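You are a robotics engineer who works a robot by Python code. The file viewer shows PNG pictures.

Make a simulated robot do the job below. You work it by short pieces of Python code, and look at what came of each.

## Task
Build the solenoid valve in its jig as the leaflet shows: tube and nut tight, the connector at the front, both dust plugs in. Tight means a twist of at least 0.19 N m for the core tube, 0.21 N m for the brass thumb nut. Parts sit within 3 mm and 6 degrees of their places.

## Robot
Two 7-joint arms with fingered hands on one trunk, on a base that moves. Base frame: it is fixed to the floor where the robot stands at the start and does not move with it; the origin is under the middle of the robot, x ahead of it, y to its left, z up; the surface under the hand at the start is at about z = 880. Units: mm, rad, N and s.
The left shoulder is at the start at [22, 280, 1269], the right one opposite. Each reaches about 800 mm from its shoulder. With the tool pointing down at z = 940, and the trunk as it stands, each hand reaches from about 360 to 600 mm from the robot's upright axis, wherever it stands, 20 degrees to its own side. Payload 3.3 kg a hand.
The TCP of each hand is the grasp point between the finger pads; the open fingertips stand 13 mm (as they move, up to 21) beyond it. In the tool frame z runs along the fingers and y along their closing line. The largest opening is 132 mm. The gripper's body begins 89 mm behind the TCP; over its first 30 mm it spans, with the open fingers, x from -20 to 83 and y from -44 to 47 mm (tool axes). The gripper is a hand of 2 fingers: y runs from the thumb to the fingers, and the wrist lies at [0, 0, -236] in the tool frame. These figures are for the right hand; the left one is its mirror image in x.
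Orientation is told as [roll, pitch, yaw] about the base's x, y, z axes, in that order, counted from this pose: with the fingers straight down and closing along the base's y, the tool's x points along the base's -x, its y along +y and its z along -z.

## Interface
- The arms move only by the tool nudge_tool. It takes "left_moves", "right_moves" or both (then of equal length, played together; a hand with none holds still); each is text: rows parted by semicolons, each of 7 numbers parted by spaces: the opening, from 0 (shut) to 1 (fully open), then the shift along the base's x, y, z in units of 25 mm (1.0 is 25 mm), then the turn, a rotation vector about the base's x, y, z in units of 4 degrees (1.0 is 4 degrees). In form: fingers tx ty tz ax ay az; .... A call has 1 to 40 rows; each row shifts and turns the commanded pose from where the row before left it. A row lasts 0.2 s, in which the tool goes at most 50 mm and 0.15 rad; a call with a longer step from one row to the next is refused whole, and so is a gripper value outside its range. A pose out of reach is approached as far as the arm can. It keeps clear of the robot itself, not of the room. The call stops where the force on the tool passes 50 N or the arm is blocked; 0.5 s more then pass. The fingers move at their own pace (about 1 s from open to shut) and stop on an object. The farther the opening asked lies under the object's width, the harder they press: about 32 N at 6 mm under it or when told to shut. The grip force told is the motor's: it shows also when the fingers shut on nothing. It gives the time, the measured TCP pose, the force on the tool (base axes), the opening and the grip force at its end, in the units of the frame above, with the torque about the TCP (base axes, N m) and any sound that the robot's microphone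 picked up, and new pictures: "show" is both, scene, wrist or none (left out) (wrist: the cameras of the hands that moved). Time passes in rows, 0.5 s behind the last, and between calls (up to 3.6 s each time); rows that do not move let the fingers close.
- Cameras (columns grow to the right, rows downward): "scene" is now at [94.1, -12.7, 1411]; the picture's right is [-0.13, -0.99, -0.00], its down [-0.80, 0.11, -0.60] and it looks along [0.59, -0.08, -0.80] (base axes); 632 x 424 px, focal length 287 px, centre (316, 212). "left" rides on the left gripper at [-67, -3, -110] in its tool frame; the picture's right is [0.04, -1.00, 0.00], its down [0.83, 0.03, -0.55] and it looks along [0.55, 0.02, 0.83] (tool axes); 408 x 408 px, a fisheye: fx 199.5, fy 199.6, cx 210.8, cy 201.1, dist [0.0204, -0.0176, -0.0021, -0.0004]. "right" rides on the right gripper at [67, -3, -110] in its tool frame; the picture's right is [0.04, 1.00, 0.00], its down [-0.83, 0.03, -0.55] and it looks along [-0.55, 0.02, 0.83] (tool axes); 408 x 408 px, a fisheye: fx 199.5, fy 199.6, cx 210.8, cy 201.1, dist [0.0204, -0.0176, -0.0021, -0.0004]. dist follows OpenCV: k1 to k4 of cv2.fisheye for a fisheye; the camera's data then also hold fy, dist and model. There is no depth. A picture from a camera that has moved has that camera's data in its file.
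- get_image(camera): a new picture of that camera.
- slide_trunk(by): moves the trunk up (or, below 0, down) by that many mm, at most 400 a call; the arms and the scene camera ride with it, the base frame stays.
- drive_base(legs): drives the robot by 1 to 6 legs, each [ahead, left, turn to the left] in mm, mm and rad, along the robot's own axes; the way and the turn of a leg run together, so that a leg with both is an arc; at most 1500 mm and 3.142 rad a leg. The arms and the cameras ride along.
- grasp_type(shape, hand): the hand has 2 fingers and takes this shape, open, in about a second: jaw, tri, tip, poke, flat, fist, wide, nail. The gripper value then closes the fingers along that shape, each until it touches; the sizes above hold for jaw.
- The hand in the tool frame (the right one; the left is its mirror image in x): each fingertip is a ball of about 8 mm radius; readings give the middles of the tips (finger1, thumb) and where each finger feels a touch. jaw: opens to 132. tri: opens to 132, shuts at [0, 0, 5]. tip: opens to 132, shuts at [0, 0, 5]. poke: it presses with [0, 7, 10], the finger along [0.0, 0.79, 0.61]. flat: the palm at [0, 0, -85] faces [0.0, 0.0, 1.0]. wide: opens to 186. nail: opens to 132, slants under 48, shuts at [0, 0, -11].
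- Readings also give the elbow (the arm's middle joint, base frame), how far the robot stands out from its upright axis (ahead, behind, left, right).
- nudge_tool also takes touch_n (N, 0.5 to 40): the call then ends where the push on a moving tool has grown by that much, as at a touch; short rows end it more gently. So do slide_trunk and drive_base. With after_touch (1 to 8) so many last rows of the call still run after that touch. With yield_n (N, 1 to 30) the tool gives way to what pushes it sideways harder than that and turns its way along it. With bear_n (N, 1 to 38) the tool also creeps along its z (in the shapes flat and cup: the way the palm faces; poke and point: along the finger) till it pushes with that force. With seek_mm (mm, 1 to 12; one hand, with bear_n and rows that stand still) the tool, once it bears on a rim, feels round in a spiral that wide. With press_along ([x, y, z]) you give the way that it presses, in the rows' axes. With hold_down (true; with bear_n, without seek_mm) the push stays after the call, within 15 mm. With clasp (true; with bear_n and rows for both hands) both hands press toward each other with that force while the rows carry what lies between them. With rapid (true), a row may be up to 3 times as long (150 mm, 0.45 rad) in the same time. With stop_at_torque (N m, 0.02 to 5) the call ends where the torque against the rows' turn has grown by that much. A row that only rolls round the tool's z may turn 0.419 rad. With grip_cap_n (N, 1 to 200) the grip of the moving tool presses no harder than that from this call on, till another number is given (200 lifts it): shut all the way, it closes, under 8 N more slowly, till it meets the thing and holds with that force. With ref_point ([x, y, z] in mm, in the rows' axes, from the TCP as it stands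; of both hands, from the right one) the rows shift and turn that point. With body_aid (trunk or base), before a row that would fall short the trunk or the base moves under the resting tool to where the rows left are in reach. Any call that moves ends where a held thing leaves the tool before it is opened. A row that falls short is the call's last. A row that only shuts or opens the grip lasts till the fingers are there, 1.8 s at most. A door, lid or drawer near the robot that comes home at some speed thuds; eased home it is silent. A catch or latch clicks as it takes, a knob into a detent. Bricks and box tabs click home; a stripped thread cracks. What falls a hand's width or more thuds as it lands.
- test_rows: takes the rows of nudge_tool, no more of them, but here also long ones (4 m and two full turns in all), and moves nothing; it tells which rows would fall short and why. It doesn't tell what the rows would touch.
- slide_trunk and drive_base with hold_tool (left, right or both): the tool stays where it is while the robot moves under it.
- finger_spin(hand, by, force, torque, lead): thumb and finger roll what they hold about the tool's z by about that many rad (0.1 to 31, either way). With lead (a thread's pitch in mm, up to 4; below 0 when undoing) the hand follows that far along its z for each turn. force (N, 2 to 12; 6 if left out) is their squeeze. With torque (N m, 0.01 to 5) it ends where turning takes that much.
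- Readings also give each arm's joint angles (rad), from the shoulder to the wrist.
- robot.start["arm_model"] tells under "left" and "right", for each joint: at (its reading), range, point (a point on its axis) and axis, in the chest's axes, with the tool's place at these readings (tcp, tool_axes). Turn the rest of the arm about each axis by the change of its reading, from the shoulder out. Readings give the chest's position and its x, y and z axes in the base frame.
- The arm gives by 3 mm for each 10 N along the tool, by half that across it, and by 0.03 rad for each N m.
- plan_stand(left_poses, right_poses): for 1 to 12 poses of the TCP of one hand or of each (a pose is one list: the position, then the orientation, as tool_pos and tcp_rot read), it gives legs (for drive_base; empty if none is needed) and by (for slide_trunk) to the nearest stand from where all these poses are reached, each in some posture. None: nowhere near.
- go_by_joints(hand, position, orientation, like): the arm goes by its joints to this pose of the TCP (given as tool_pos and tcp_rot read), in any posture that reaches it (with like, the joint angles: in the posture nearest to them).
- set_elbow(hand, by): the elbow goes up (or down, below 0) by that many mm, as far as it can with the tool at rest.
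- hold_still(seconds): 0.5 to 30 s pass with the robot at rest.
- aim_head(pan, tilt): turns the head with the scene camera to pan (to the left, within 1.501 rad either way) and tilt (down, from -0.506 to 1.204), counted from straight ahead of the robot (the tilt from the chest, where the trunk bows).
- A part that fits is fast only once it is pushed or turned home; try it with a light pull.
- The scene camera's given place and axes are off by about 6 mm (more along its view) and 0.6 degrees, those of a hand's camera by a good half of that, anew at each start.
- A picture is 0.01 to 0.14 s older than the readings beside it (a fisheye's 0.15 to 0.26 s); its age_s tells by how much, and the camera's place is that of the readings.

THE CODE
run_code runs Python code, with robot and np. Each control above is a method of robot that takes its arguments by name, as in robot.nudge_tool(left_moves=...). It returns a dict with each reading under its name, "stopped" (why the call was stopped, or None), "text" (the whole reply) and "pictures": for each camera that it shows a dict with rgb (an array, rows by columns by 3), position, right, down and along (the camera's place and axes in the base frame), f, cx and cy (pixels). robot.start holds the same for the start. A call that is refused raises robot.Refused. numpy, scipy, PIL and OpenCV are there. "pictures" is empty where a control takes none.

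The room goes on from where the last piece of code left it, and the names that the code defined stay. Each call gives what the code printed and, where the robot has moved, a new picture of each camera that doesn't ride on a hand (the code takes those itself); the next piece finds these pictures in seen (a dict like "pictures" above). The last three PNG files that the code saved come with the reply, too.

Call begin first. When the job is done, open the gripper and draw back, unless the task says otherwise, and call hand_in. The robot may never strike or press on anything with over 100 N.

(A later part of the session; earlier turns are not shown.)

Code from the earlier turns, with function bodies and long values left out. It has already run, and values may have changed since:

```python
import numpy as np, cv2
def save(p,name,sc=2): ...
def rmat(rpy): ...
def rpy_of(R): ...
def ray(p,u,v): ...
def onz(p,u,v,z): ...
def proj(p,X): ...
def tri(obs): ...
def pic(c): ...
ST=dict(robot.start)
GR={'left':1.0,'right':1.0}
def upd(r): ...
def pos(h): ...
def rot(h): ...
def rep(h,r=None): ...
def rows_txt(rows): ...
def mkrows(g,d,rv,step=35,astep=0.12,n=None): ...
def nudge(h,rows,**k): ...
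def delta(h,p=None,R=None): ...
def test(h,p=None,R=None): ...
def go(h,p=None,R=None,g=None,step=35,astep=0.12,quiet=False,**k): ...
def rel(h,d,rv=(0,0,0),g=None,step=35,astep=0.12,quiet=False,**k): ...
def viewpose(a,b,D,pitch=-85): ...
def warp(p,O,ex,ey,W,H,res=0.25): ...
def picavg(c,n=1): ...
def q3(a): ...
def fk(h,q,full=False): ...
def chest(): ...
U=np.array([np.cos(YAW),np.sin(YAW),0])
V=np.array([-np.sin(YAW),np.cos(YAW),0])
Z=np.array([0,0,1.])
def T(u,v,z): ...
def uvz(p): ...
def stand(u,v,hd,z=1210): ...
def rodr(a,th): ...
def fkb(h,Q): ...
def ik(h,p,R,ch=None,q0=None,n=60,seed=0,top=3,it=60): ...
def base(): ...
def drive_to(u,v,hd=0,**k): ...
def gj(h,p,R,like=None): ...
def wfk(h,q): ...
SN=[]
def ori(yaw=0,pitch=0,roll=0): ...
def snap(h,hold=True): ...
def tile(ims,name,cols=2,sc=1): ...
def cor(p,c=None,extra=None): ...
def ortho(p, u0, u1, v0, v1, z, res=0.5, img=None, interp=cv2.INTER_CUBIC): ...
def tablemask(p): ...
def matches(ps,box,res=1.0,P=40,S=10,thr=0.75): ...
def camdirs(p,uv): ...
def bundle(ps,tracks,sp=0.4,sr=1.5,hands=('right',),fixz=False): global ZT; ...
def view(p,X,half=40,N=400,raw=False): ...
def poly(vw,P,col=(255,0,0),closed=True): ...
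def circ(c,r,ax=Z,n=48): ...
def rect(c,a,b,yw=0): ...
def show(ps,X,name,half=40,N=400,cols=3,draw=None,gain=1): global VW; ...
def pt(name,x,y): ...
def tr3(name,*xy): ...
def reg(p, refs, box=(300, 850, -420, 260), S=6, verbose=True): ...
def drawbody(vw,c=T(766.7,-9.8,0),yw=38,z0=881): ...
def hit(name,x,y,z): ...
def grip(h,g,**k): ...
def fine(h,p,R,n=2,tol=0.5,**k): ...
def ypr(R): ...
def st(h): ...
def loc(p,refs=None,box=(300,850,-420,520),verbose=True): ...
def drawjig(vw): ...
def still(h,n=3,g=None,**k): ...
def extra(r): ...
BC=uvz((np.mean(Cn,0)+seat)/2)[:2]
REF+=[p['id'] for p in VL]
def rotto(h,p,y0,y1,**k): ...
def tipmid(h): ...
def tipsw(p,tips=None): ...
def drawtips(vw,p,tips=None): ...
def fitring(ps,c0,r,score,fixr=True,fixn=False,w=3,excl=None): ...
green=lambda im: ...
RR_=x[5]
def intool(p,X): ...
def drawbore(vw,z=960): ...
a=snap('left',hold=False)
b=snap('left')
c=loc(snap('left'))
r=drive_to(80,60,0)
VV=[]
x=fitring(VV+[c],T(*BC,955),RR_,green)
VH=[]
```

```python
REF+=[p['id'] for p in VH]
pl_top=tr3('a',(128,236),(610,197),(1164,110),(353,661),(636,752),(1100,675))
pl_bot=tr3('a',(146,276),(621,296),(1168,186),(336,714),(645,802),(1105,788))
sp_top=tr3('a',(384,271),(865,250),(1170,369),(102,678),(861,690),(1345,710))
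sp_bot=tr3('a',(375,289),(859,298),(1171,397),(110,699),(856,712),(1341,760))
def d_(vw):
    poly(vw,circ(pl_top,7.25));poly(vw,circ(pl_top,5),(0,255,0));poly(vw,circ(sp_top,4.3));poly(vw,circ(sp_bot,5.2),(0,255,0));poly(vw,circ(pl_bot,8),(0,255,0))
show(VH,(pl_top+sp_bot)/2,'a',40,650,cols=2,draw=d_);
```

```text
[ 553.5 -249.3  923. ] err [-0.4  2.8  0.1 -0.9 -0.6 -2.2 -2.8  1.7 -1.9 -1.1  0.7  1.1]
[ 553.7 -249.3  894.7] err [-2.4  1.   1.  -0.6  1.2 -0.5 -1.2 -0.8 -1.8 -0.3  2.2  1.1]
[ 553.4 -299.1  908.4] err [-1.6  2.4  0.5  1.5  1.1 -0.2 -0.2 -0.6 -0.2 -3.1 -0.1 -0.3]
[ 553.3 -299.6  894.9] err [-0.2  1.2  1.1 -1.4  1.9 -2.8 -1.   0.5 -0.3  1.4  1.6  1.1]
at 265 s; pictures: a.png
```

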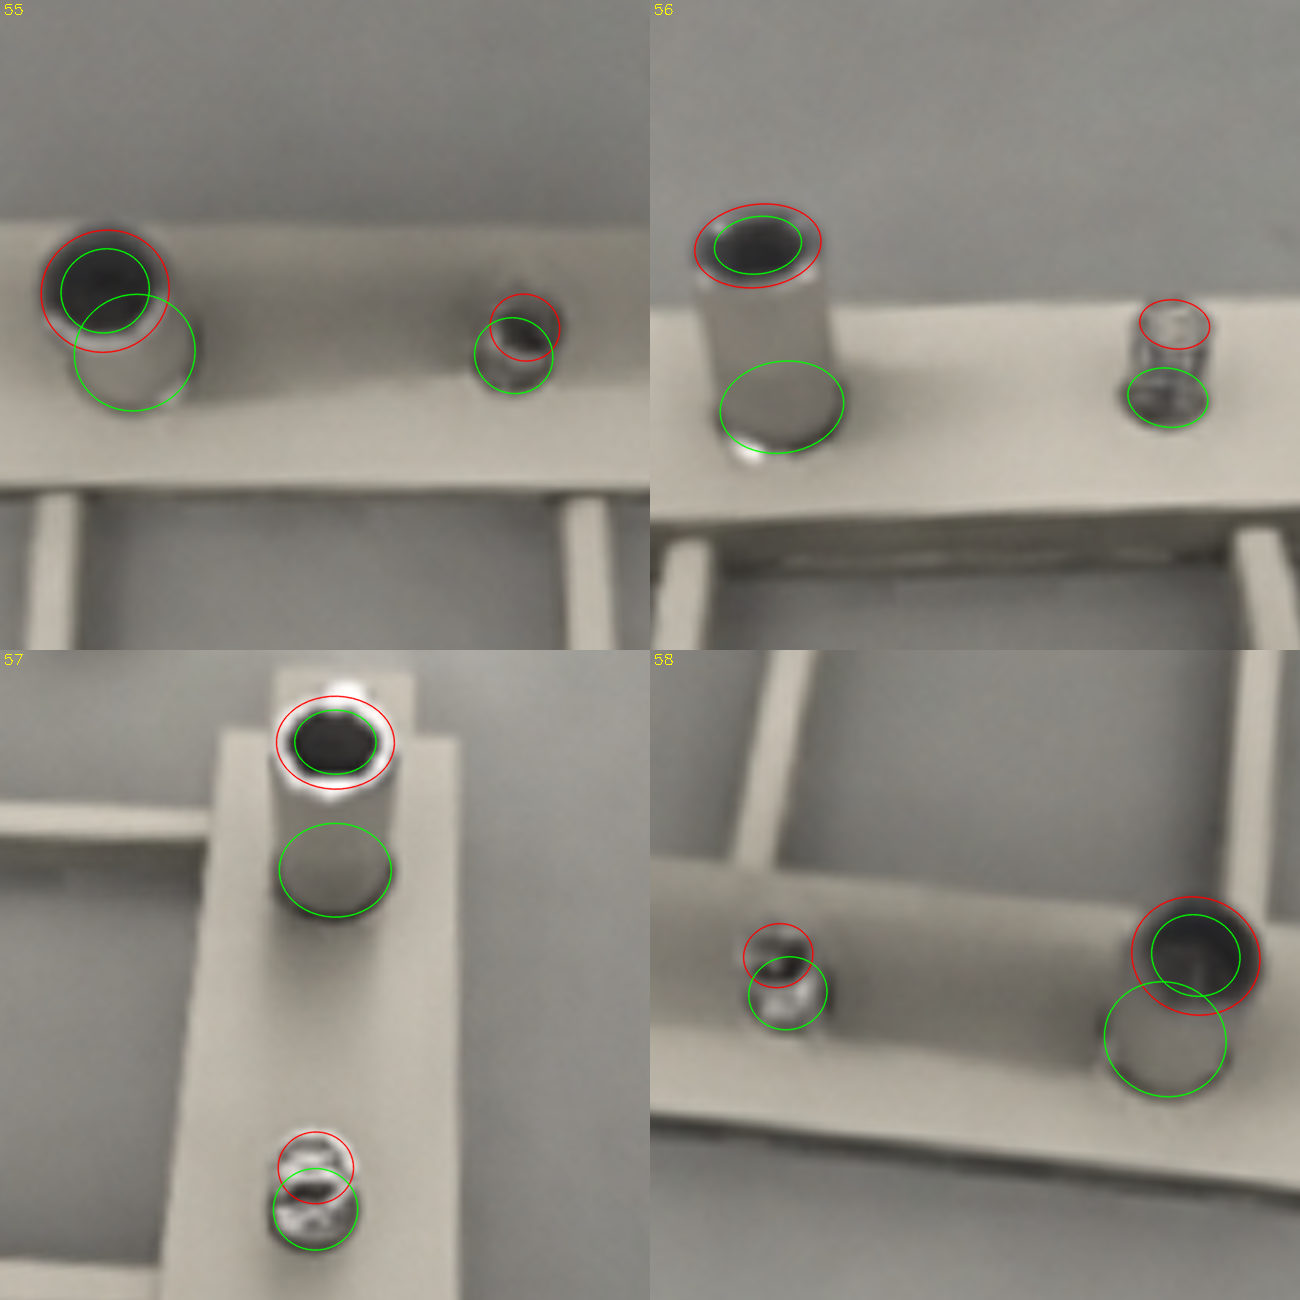

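```python
go('right',T(553.5,-249.3,960),ori(90),g=32/132,quiet=True);print(ST['right_fingertips'])
Rp=ori(90);pp=T(553.6,-249.3,0)-Rp@np.array([0,tipmid('right')[1],0])
fine('right',pp+Z*922.5,Rp,step=12,n=3)
a=loc(snap('right'))
show([a],pl_top,'a',35,600,draw=lambda vw:(poly(vw,circ(pl_top,7.5)),drawtips(vw,a)));print([uvz(t) for t in tipsw(a)],uvz(np.mean(tipsw(a),0)))
```

```text
[[-0.1, 22.4, 5.3], [-0.3, -24.2, 4.6]]
right t 270.0 uvz [ 552.9 -250.1  922.4] ypr [89.9  0.1 -0.4] F [-0.4  1.   0.1] T [ 16.  16. -20.] w 31.8 gf 0.1 
loc 59 63 read [ 552.9 -250.1  922.3] true-read [-0.8 -1.2 -0.2] ex [ 0.8 -1.  -0.5  0.6  0.6  0.3]
[array([ 529.7, -251.1,  916.6]), array([ 576.3, -251. ,  917.6])] [ 553.  -251.1  917.1]
at 270 s; pictures: scene, a.png
```

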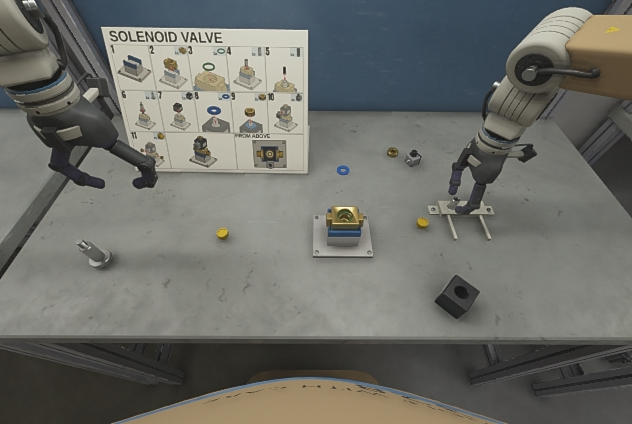

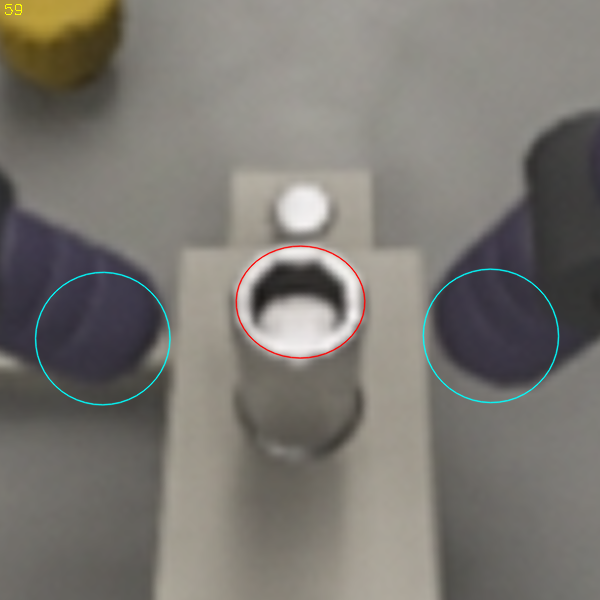

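```python
rel('right',T(0.5,1.2,0),quiet=True);st('right')
r=grip('right',0,grip_cap_n=10);r=still('right',3);st('right');extra(r);print(ST['right_fingertips'])
a=loc(snap('right'))
rel('right',[0,0,40],step=5,quiet=True);st('right')
b=loc(snap('right'));r=still('right',3);extra(r)
tile([view(p,p['tp']+p['dT'],35,600) for p in(a,b)],'a',2)
```

```text
right t 270.8 uvz [ 554.4 -248.9  922.2] ypr [89.9 -0.1 -0.4] F [-0.2 -0.1 -0.5] T [-16.  16.   0.] w 31.8 gf 0.0 
right w 12.3 gf 10.0 tips [[-0.2, 10.9, 4.1], [0.6, -14.2, 4.5]] F [0.1, -0.3, 0.0] None
right t 272.9 uvz [ 554.3 -248.7  922.1] ypr [89.9 -0.1 -0.4] F [-0.6 -0.3 -0.2] T [13. -6. 20.] w 12.3 gf 9.7 
   | left_mean force: [0.34, 0.17, -0.11]
   | right_mean force: [-0.21, 0.37, -0.16]
   | right_touch: [[1.5, 5.8, 4.7], [1.0, -8.5, 4.4]]
[[-0.2, 10.9, 4.1], [0.6, -14.2, 4.5]]
loc 60 62 read [ 554.3 -248.7  922.1] true-read [-0.  -0.4  0.3] ex [ 0.  -0.2 -0.5 -0.6  0.1  0.7]
right t 275.7 uvz [ 554.4 -247.7  963.7] ypr [89.9 -0.1 -0.3] F [-0.3  0.2  0.3] T [ 45. -37.  20.] w 8.6 gf 10.2 
loc 61 72 read [ 554.3 -247.8  963.3] true-read [ 1.  -1.  -0.5] ex [-0.6 -1.2 -0.1 -0.1 -2.7 -0.2]
   | left_mean force: [-0.22, -0.03, -0.02]
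   | right_mean force: [-0.15, -0.6, -0.4]
   | stopped in row 1 (right hand): the held thing left the tool; the commanded pose is now the measured one
at 277 s; pictures: scene, a.png
```

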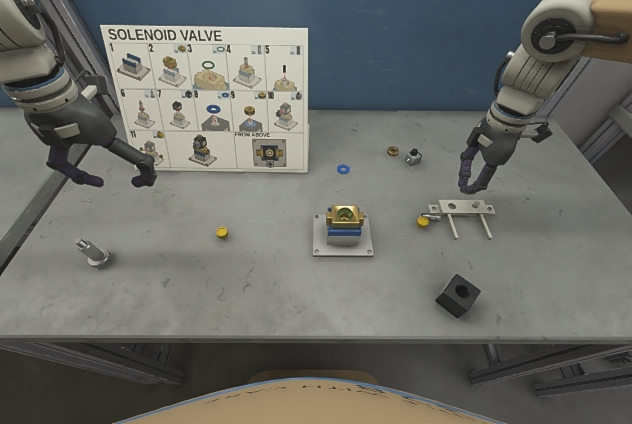

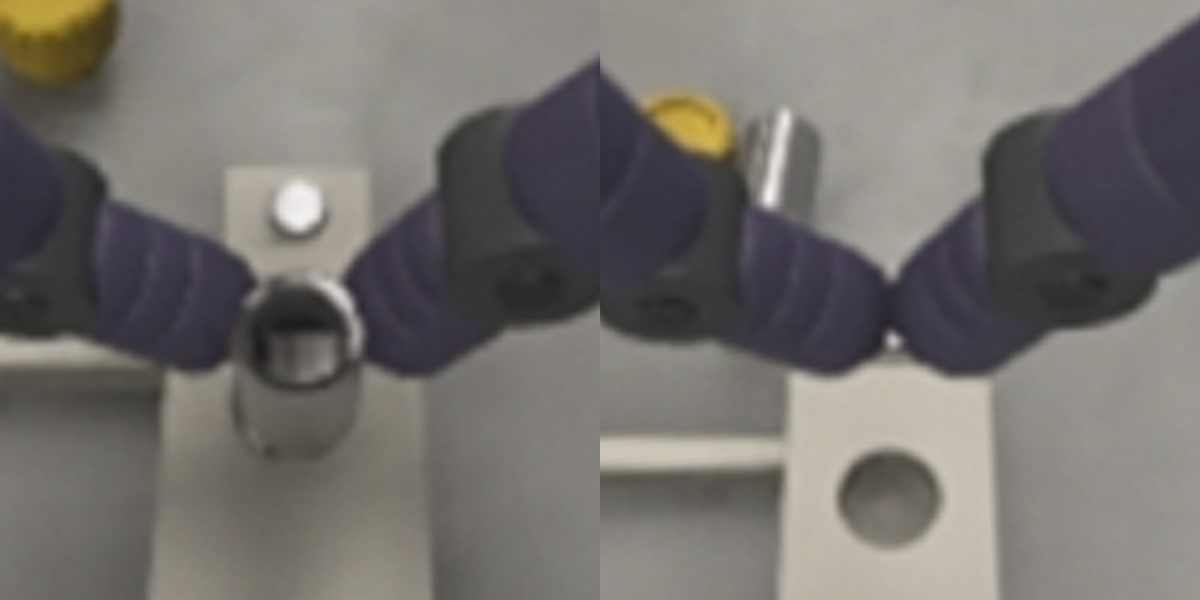

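```python
go('right',T(540,-220,975),ori(90),g=0.8,quiet=True)
VP=[]
for (u,v,z,yw,pc) in[(520,-190,955,90,10),(525,-195,950,0,10),(500,-195,950,0,-20),(520,-200,955,180,5)]:
    go('right',T(u,v,z),ori(yw,pc),quiet=True);VP.append(loc(snap('right')))
show(VP,T(520,-195,890),'a',55,600,cols=2);
```

```text
loc 62 44 read [ 520.1 -193.4  954.8] true-read [ 0.2 -1.  -0.5] ex [ 0.1 -1.   0.   0.8 -2.1 -0.3]
loc 63 29 read [ 525.3 -194.2  950.5] true-read [-0.4 -0.2  0.6] ex [-0.2 -0.1 -0.7  0.2  0.2 -0.7]
loc 64 13 read [ 500.6 -193.6  950.1] true-read [ 0.6 -0.9  0. ] ex [-0.8  0.2  0.4 -0.8 -0.4 -1.6]
loc 65 41 read [ 520.4 -202.   955.2] true-read [ 0.3 -0.1  0.3] ex [ 0.   0.1 -0.3  1.5  0.5 -1.2]
at 293 s; pictures: scene, a.png
```

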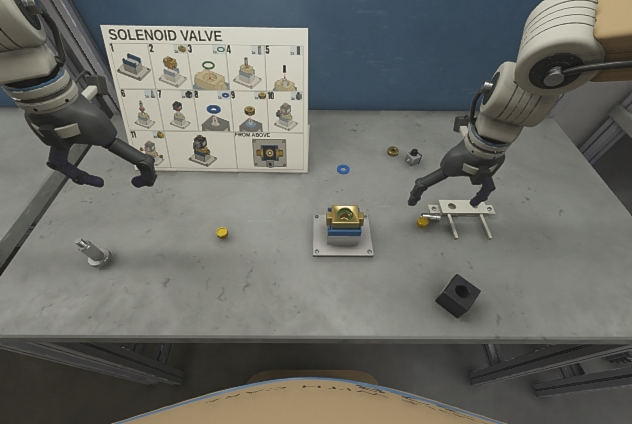

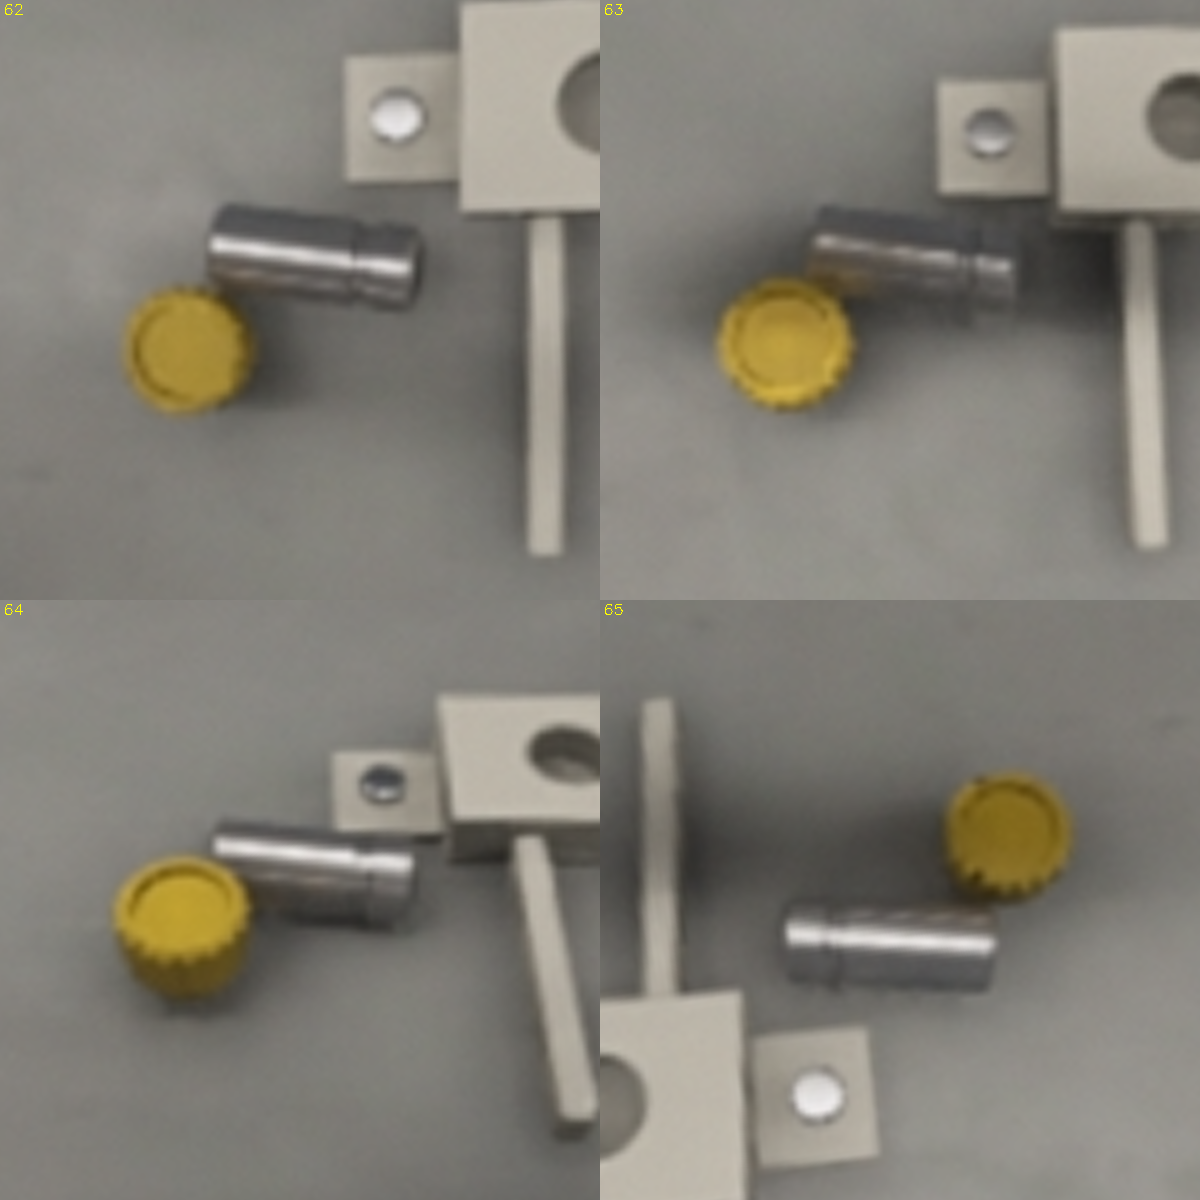

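```python
go('right',T(480,-200,1020),ori(90),g=15/132,quiet=True)
upd(robot.grasp_type(shape='jaw',hand='left'));GR['left']=1
print(ik('left',T(400,20,1015),ori(90,45),q0=ST['left_joint angles']))
go('left',T(420,250,1040),ori(90,20),quiet=True);go('left',T(400,60,1010),ori(90,45),quiet=True);st('left')
go('right',T(400,-10,1030),ori(90),quiet=True);st('right')
a=snap('left');ra=snap('right',hold=False);ta=ST['right_fingertips'];save(a,'b',2)
show([a],ra['tp'],'a',40,600,draw=lambda vw:drawtips(vw,ra,ta),gain=1.6);
```

```text
[(0.0, 0.49, [1.54, 0.44, -1.62, 2.02, -0.74, -0.06, -0.03], [504.0, 284.0, 1242.0])]
left t 302.1 uvz [ 400.6   58.5 1010.1] ypr [89.9 45.   0.1] F [ 0.7 -0.5  0.7] T [ 32.   1. -40.] w 132.2 gf 0.1 
right t 303.8 uvz [ 401.3   -7.6 1031.8] ypr [89.5  0.   0. ] F [ 0.7 -0.2 -0.4] T [-13.   6. -10.] w 14.4 gf 0.0
at 304 s; pictures: scene, b.png, a.png
```

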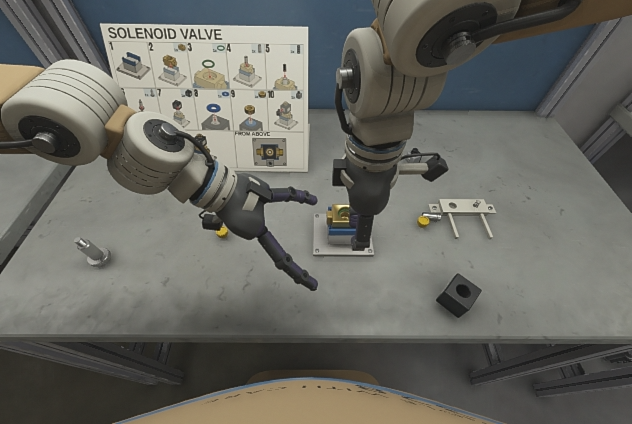

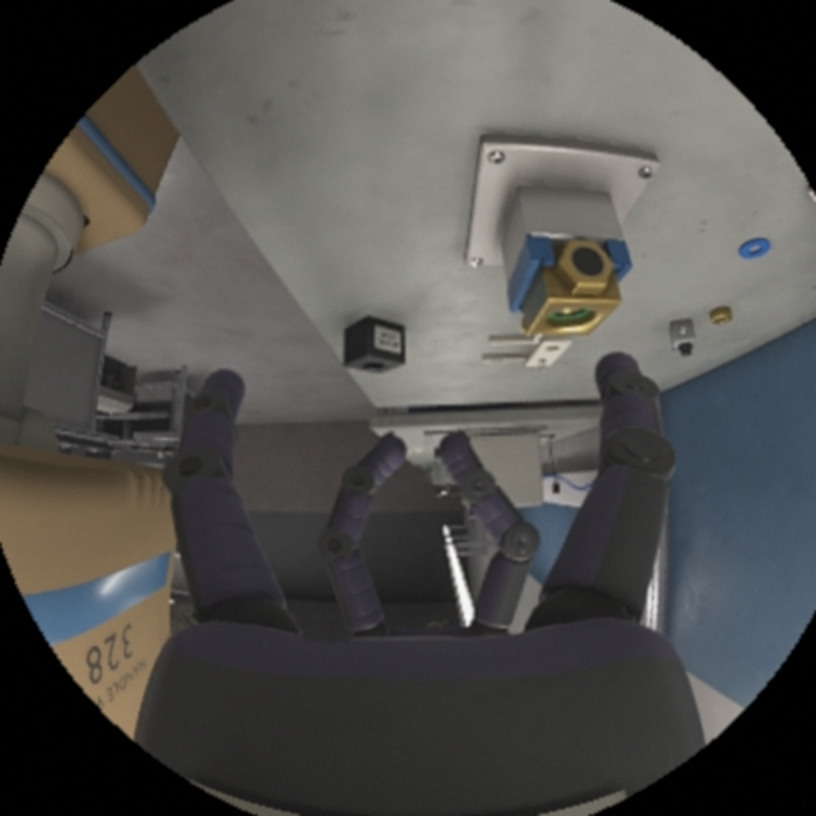

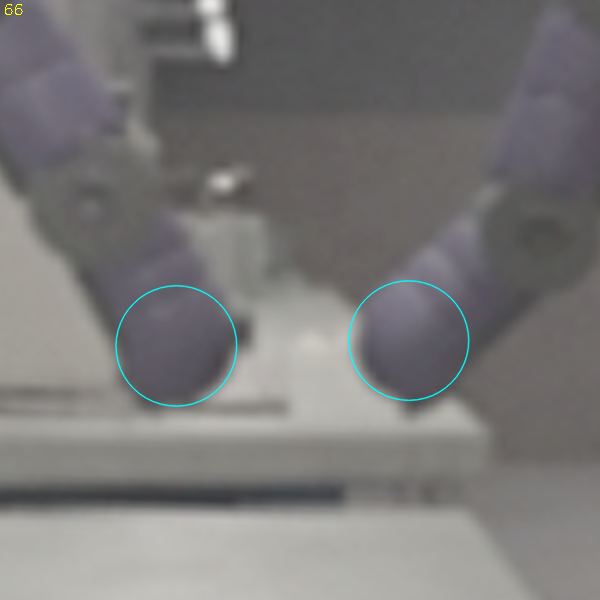

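```python
go('left',T(400,75,1010),ori(90,45),quiet=True);out=[]
for yw in(0,180):
    go('right',T(400,-10,1030),ori(90),quiet=True);go('right',T(400,-10,1030),ori(yw),quiet=True);st('right')
    a=snap('left');ra=snap('right',hold=False);ta=ST['right_fingertips']
    vw=view(a,ra['tp'],25,600);vw['rgb']=(255*(vw['rgb']/255.)**(1/1.6)).astype(np.uint8);drawtips(vw,ra,ta);out.append(vw);print(ta)
tile(out,'a',2)
```

```text
right t 310.1 uvz [ 401.   -10.9 1030.6] ypr [ 0.5 -0.1 -0.3] F [0.8 0.6 0.4] T [-19.  -7.   0.] w 14.4 gf 0.0 
[[0.3, 14.5, 5.4], [-0.4, -16.5, 6.0]]
right t 317.1 uvz [ 399.6  -10.2 1030.1] ypr [-179.8    0.1   -0.2] F [-0.5 -0.2 -0.3] T [37. 45. 10.] w 14.4 gf 0.1 
[[0.3, 14.5, 5.4], [-0.4, -16.5, 6.0]]
at 318 s; pictures: scene, a.png
```

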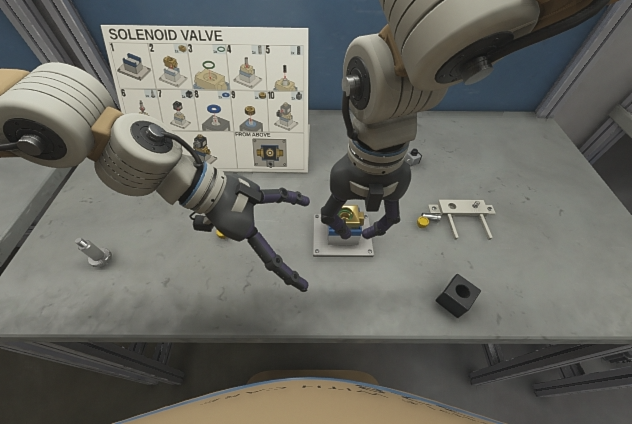

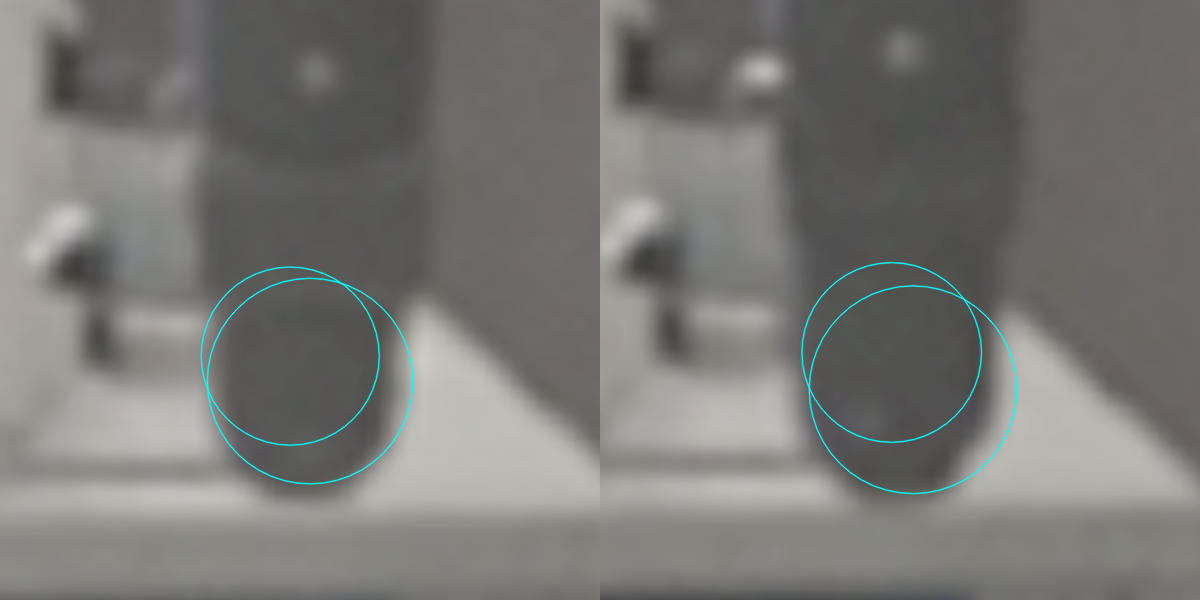

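```python
go('left',T(420,260,1040),ori(90,20),quiet=True)
show(VP,T(520,-195,890),'a',55,600,cols=2)
e1=tr3('a',(214,248),(812,247),(212,860),(994,950));e2=tr3('a',(420,268),(1017,272),(415,886),(784,942))
ax=e2-e1;print(np.linalg.norm(ax),np.degrees(np.arctan2(-ax@U*-1,-ax@V)))
go('right',T(480,-150,1020),ori(90),quiet=True)
upd(robot.grasp_type(shape='nail',hand='right'));grip('right',27/132)
go('right',T(525,-190,935),ori(84,-15),quiet=True);a=loc(snap('right'))
def d_(vw):
    for e in(e1,e2): poly(vw,circ(e,7.5,ax/np.linalg.norm(ax)))
show([a,VP[0],VP[2]],(e1+e2)/2,'a',35,480,draw=d_,gain=1.3);
```

```text
[ 530.2 -178.5  889.4] err [ 0.5 -2.5 -0.7  0.   1.2  0.7  0.9 -2.2]
[ 525.7 -216.8  887.4] err [ 0.5  0.4 -0.6  0.8  0.3 -0.7  0.2  0.7]
38.580790063942686 -6.578626520274147
right w 29.6 gf 0.0 tips [[-0.2, 21.8, -11.4], [-0.1, -22.7, -11.1]] F [0.4, -0.5, 0.4] None
loc 72 24 read [ 524.5 -191.3  935. ] true-read [ 0.1  0.7 -0.6] ex [-0.1 -0.   0.9 -0.3  0.5  0.2]
at 328 s; pictures: scene, a.png
```

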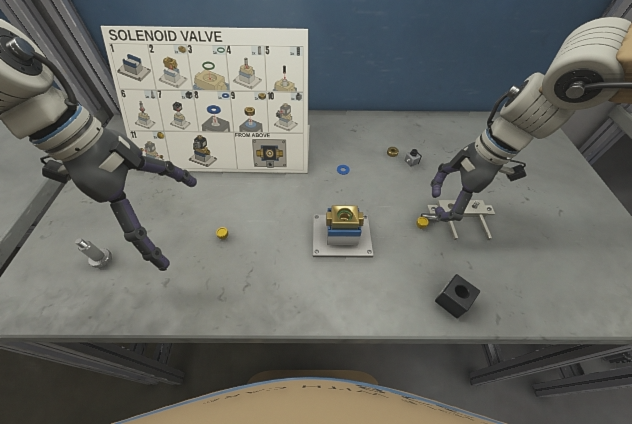

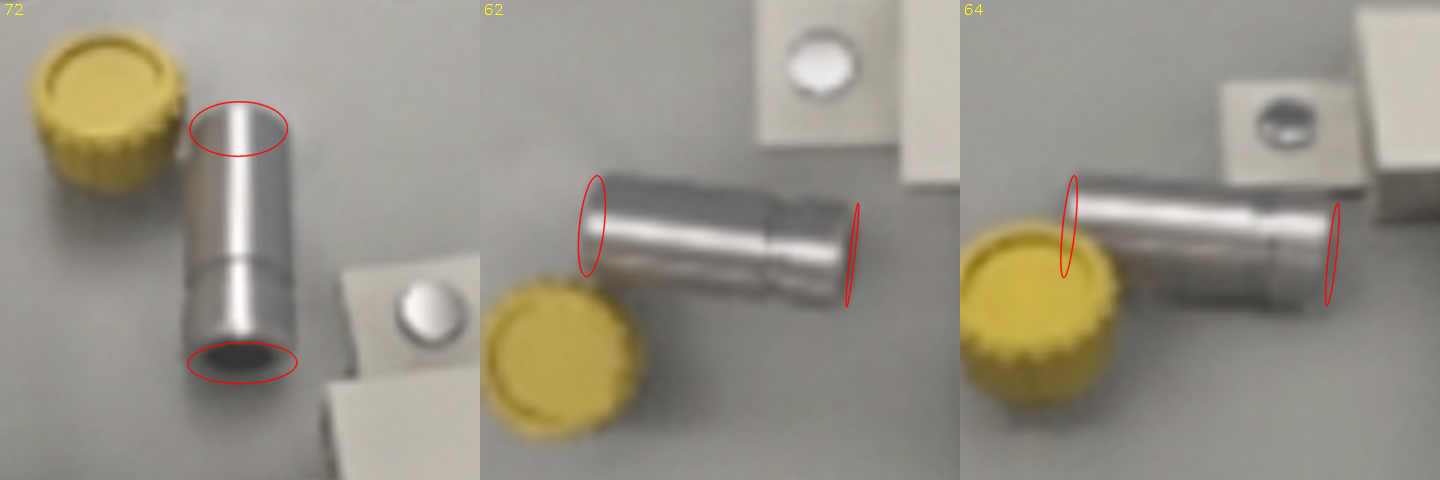

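```python
axu=ax/np.linalg.norm(ax);pg=e1+axu*20.3;pg[2]=0;Rg=ori(83.4)
grip('right',22/132)
pg=pg-Rg@np.array([0,tipmid('right')[1],0])
go('right',pg+Z*905,Rg,step=15,quiet=True);fine('right',pg+Z*893,Rg,step=10);a=loc(snap('right'))
fine('right',pg+Z*882-a['dT']*[1,1,0],Rg,step=4,touch_n=2)
b=loc(snap('right'))
tile([view(p,(e1+e2)/2,35,600) for p in(a,b)],'a',2)
```

```text
right w 20.8 gf 0.1 tips [[0.0, 18.1, -9.7], [-0.1, -19.7, -11.1]] F [0.1, -0.2, 0.1] None
right t 331.3 uvz [ 526.9 -199.4  893.2] ypr [83.6 -0.3 -0.1] F [-0.3 -0.3 -1.2] T [ -6. -13.   0.] w 21.6 gf 0.1 
loc 73 22 read [ 526.4 -199.6  893. ] true-read [ 1.2  1.1 -0.8] ex [-0.9  0.4  1.4 -1.2 -1.7  0.7]
right t 333.3 uvz [ 525.5 -200.2  882.1] ypr [83.4  0.2 -0. ] F [-0.3  0.1  0. ] T [ 19.   7. -20.] w 21.6 gf 0.0 
loc 74 15 read [ 525.4 -200.2  882.1] true-read [-0.8 -1.  -0.2] ex [ 0.6 -0.9 -0.5  0.7  0.2  1.7]
at 334 s; pictures: scene, a.png
```

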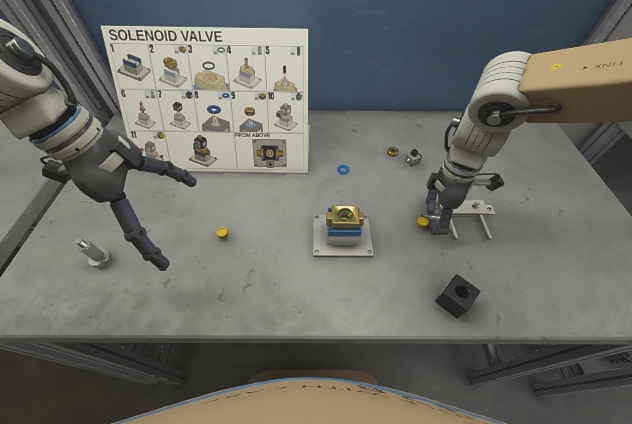

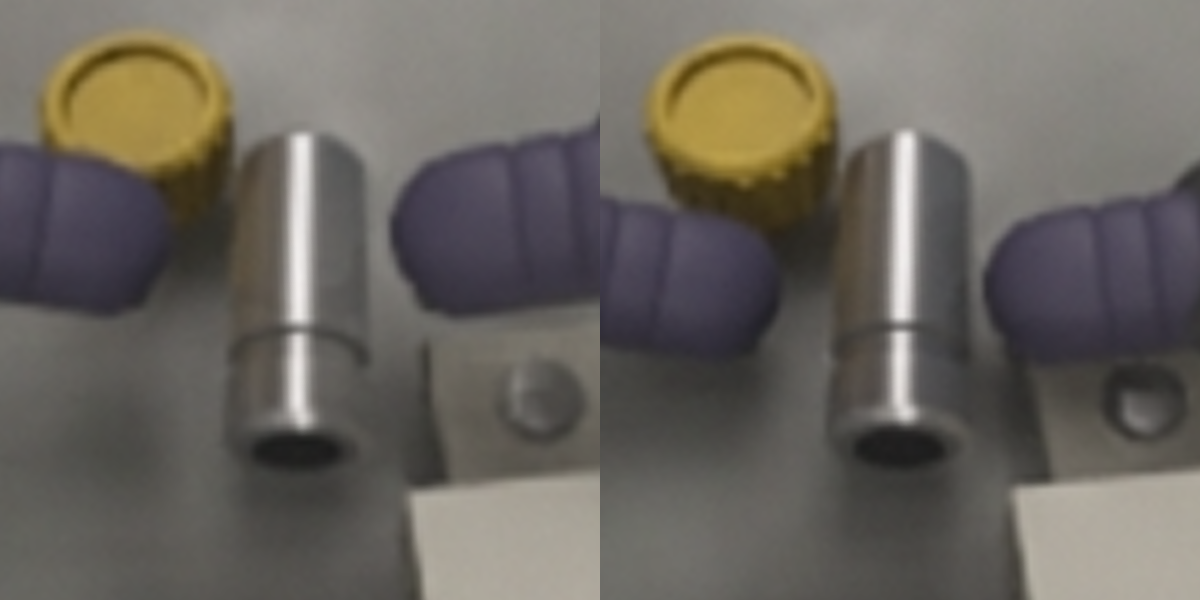

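```python
rel('right',T(2.4,3.2,0),quiet=True);st('right')
r=still('right',7,bear_n=2.5);st('right');extra(r)
a=snap('right',hold=False)
r=still('right',6,g=0,bear_n=2,grip_cap_n=4);st('right');extra(r);print(ST['right_fingertips'])
b=snap('right',hold=False)
r=rel('right',[0,0,6],step=3,quiet=True);st('right');extra(r);out=[a,b,snap('right',hold=False)]
for i in range(3):
    r=still('right',10);st('right');extra(r);out.append(snap('right',hold=False))
tile([view(p,p['tp']+Z*11,30,420) for p in out],'a',3)
```

```text
right t 334.3 uvz [ 528.3 -196.   881. ] ypr [83.4  0.2 -0. ] F [ 0.2 -0.5 -0.6] T [ 32.   1. -30.] w 21.6 gf 0.0 
right t 336.0 uvz [ 528.3 -195.3  880.2] ypr [83.4  0.2 -0.1] F [1.4 0.4 3.8] T [-34. -23. -10.] w 21.8 gf 0.1 
   | left_mean force: [0.11, -0.09, 0.02]
   | right_mean force: [0.47, 0.51, 1.23]
   | right_touch: [-, [4.8, -19.4, -4.4]]
right t 338.0 uvz [ 529.4 -196.   879.7] ypr [83.4  0.2 -0. ] F [-0.1  0.3  2.4] T [  7. -19.   0.] w 12.6 gf 3.5 
   | left_mean force: [-0.02, -0.23, 0.04]
   | right_mean force: [-0.27, 0.17, 0.99]
   | right_touch: [[0.1, 6.2, -10.7], [0.9, -9.0, -10.7]]
[[-0.4, 12.7, -11.0], [-0.4, -14.7, -12.0]]
right t 338.8 uvz [ 528.1 -196.5  883.9] ypr [83.4  0.2 -0. ] F [ 0.3  0.  -0.6] T [16. 16. 10.] w 10.4 gf 3.8 
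   | right_touch: [[0.2, 6.9, -9.4], [-0.6, -7.7, -10.0]]
right t 340.8 uvz [ 528.2 -196.1  883.7] ypr [83.4  0.2 -0. ] F [-0.1  0.3 -0.6] T [-34. -23.   0.] w 10.4 gf 4.6 
   | left_mean force: [0.15, -0.05, 0.08]
   | right_mean force: [0.0, -0.13, -0.6]
   | right_touch: [[0.8, 6.4, -9.0], [-0.5, -7.8, -9.4]]
right t 342.9 uvz [ 528.2 -196.1  883.6] ypr [83.4  0.2 -0. ] F [ 0.1 -0.2  0.5] T [-22.   3.  20.] w 10.4 gf 3.6 
   | left_mean force: [0.08, 0.05, 0.01]
   | right_mean force: [-0.1, -0.02, -0.55]
   | right_touch: [[-0.4, 6.7, -9.4], [-0.1, -7.5, -10.7]]
right t 345.0 uvz [ 528.2 -196.1  883.7] ypr [83.4  0.2 -0. ] F [-0.3  0.1 -0.3] T [  9.   3. -10.] w 10.4 gf 4.0 
   | left_mean force: [-0.18, 0.1, -0.09]
   | right_mean force: [0.02, 0.0, -0.47]
   | right_touch: [[0.6, 6.6, -8.9], [0.1, -8.1, -10.2]]
at 345 s; pictures: scene, a.png
```

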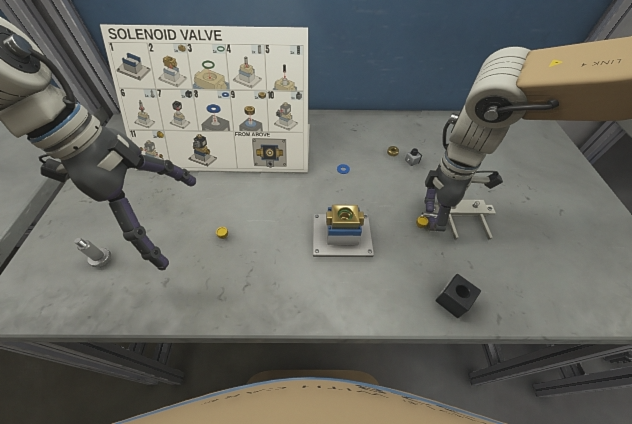

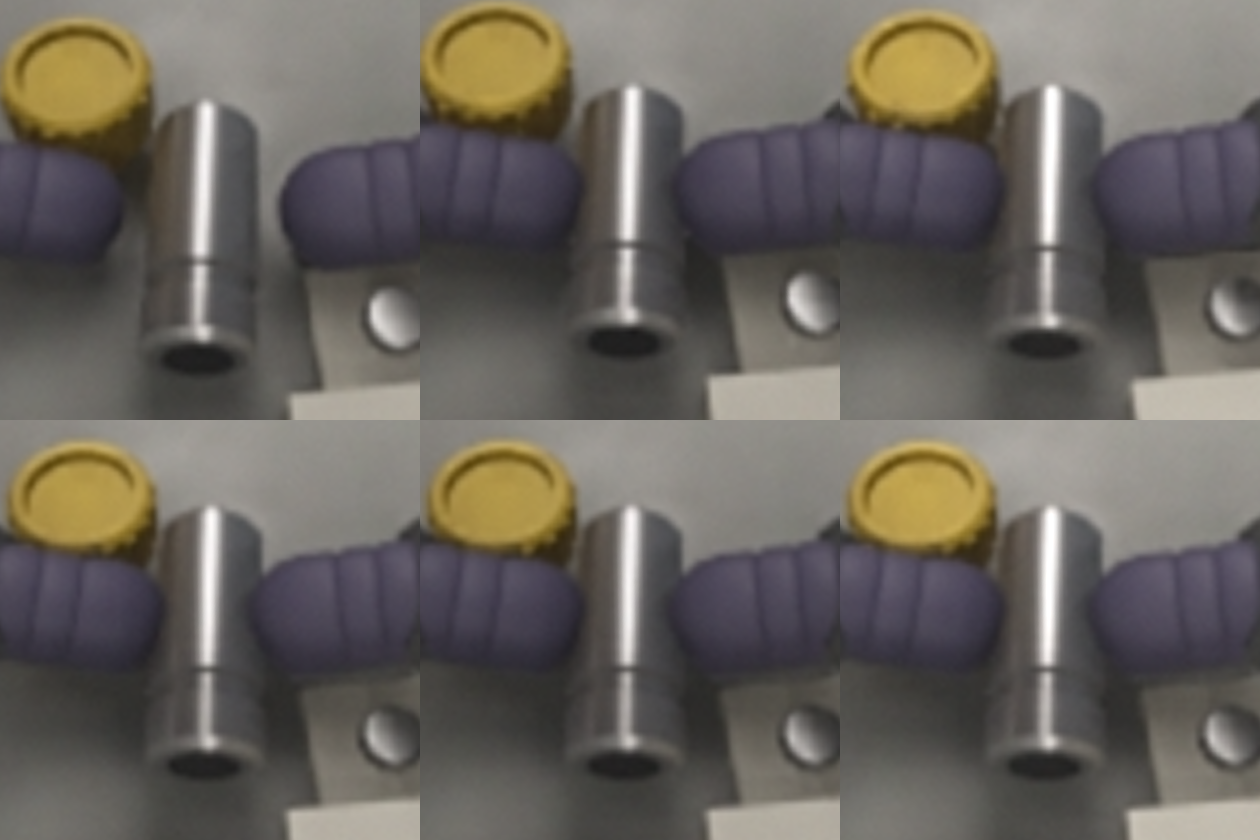

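```python
rel('right',[0,0,24],step=4,quiet=True);st('right')
go('right',T(440,-115,908),ori(90),step=8,quiet=True);st('right')
for yw in(180,210,225,240,270):
    print(yw,ik('right',T(484,-4.6,975),ori(yw,90),n=60,top=2))
go('right',T(440,-115,884),ori(90),step=4,quiet=True);st('right')
r=still('right',5,bear_n=1.5);st('right');extra(r)
a=snap('right',hold=False)
grip('right',27/132);b=loc(snap('right'))
tile([view(p,p['tp']+Z*11,30,420) for p in(a,b)],'a',3)
```

```text
right t 346.7 uvz [ 529.  -196.6  908.6] ypr [83.4  0.2 -0. ] F [ 0.2  0.3 -0.9] T [-26.  12.  10.] w 10.4 gf 4.3 
right t 350.3 uvz [ 439.6 -113.2  908.2] ypr [90.   0.  -0.1] F [-0.4 -0.6 -0.5] T [ 3. 22. 10.] w 10.4 gf 3.7 
180 [(0.0, 0.33, [-0.14, -0.07, -1.03, 1.78, 1.0, 0.04, 1.32], [9.0, -189.0, 968.0]), (65.4, 0.0, [1.23, -0.08, -2.3, 1.85, -0.39, -2.01, -2.07], [285.0, -290.0, 1137.0])]
210 [(0.0, 0.53, [0.35, 0.56, -1.51, 1.98, 0.92, -0.23, 1.9], [62.0, -396.0, 1010.0]), (0.0, 0.49, [-0.22, 0.25, -0.6, 2.02, 0.11, -0.12, 1.62], [-38.0, -279.0, 972.0])]
225 [(0.0, 0.58, [0.75, 0.72, -1.88, 1.93, 0.87, -0.12, 2.28], [108.0, -456.0, 1076.0]), (0.0, 0.54, [0.09, 0.62, -0.88, 1.97, 0.15, -0.02, 2.02], [7.0, -398.0, 1009.0])]
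240 [(0.0, 0.7, [0.03, 0.35, -0.22, 1.8, -0.77, 0.14, 1.93], [21.0, -341.0, 981.0]), (0.0, 0.68, [0.5, 0.8, -1.26, 1.83, 0.19, 0.22, 2.32], [63.0, -459.0, 1064.0])]
270 [(0.0, 0.77, [0.75, 0.6, -1.04, 1.27, -0.7, 0.86, 2.07], [145.0, -439.0, 1078.0]), (0.0, 0.25, [1.07, 0.65, -1.88, 1.32, 0.4, 0.9, 2.75], [169.0, -460.0, 1127.0])]
right t 352.0 uvz [ 440.6 -115.3  882.6] ypr [90.   0.  -0.1] F [ 0.6  0.4 -0.3] T [16. 16.  0.] w 10.4 gf 4.1 
right t 353.4 uvz [ 440.4 -115.3  881.2] ypr [90.   0.  -0.1] F [-0.2  0.  -1.3] T [-7. 19.  0.] w 10.4 gf 3.9 
   | left_mean force: [0.06, -0.06, 0.19]
   | right_mean force: [0.12, -0.19, -0.46]
   | right_touch: [[-0.3, 7.3, -8.8], [0.6, -8.6, -10.7]]
right w 26.9 gf 0.0 tips [[0.0, 22.5, -11.2], [0.2, -22.1, -11.8]] F [-0.2, 1.1, 0.2] None
loc 82 6 read [ 440.6 -116.1  881.5] true-read [0.2 0.7 0.3] ex [-0.3  0.7  0.1 -0.5  0.3 -1. ]
at 355 s; pictures: scene, a.png
```

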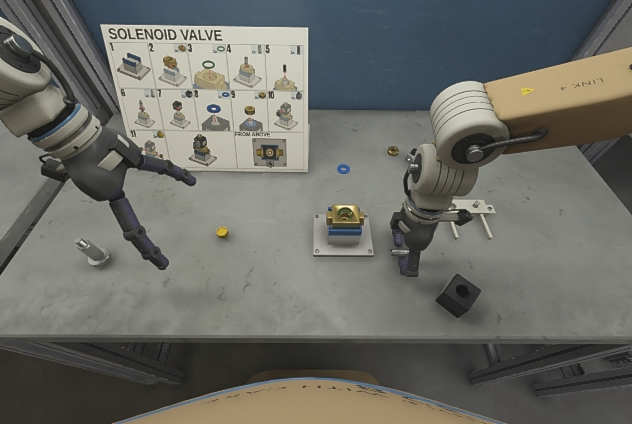

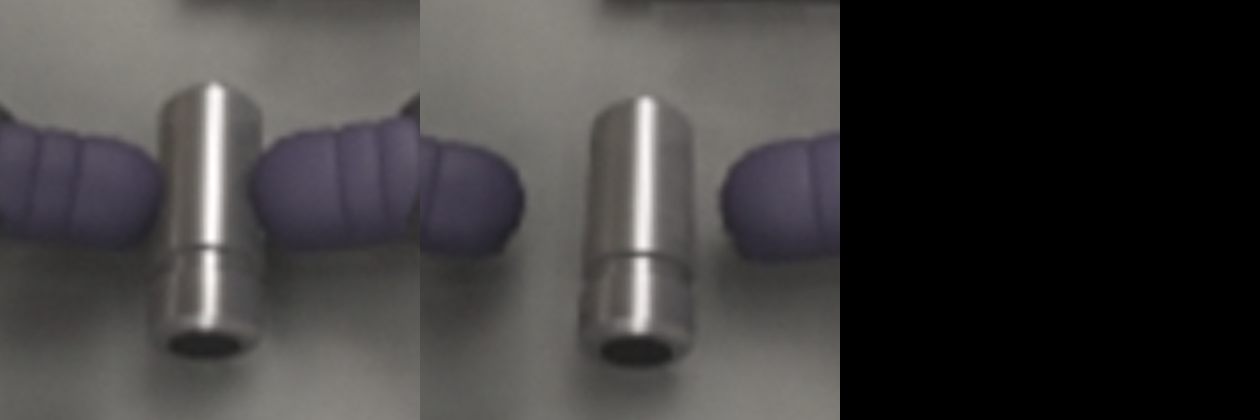

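```python
a=snap('right');rel('right',T(1.5,-5.5,-1.5),quiet=True);st('right')
r=still('right',7,bear_n=2.5);st('right');extra(r)
b=snap('right',hold=False)
r=still('right',7,g=0,bear_n=2,grip_cap_n=4);st('right');extra(r);print(ST['right_fingertips'])
c=snap('right',hold=False)
r=rel('right',[0,0,10],step=3,quiet=True);st('right');extra(r);out=[a,b,c,snap('right',hold=False)]
for i in range(2):
    r=still('right',10);st('right');extra(r);out.append(snap('right',hold=False))
tile([view(p,p['tp']+Z*11,30,420) for p in out],'a',3)
```

```text
right t 356.2 uvz [ 441.8 -121.2  879. ] ypr [90.   0.  -0.1] F [ 0.5  0.3 -0.2] T [ 26. -12.  10.] w 27.0 gf 0.0 
right t 357.9 uvz [ 441.4 -120.4  875.9] ypr [90.   0.  -0.1] F [-0.3  0.1  4.3] T [ 16. -16. -20.] w 27.7 gf 0.1 
   | left_mean force: [-0.12, -0.24, -0.06]
   | right_mean force: [0.1, 0.09, 1.19]
   | right_touch: [[1.1, 18.0, -3.3], [0.4, -21.2, -3.0]]
right t 359.5 uvz [ 440.8 -120.4  876.2] ypr [90.   0.  -0.1] F [ 0.8 -0.4  1. ] T [ -3.   9. -10.] w 12.2 gf 3.4 
   | left_mean force: [0.19, -0.08, 0.04]
   | right_mean force: [-0.06, -0.07, 1.96]
   | right_touch: [[0.1, 8.1, -9.8], [-0.1, -10.6, -9.6]]
[[-0.1, 12.9, -10.7], [-0.5, -16.8, -12.3]]
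right t 360.6 uvz [ 442.1 -120.8  885.4] ypr [90.   0.  -0.1] F [-0.7  0.2  0. ] T [-25. -19. -20.] w 11.6 gf 3.4 
   | right_touch: [[-0.3, 7.2, -11.7], [-0.8, -9.5, -10.8]]
right t 362.7 uvz [ 441.9 -120.6  885.2] ypr [90.   0.  -0.1] F [ 1.   0.1 -0.7] T [16. 16. 20.] w 11.7 gf 4.1 
   | left_mean force: [-0.14, -0.03, -0.11]
   | right_mean force: [0.05, 0.0, -0.36]
   | right_touch: [[0.2, 7.0, -11.2], [-0.2, -9.4, -11.0]]
right t 364.8 uvz [ 441.9 -120.6  885.2] ypr [90.   0.  -0.1] F [ 0.1 -0.5 -0.6] T [ 9.  3. 20.] w 11.7 gf 3.8 
   | left_mean force: [-0.11, -0.1, -0.02]
   | right_mean force: [-0.1, -0.17, -0.44]
   | right_touch: [[-0.2, 6.9, -10.8], [-0.4, -9.1, -11.2]]
at 365 s; pictures: scene, a.png
```

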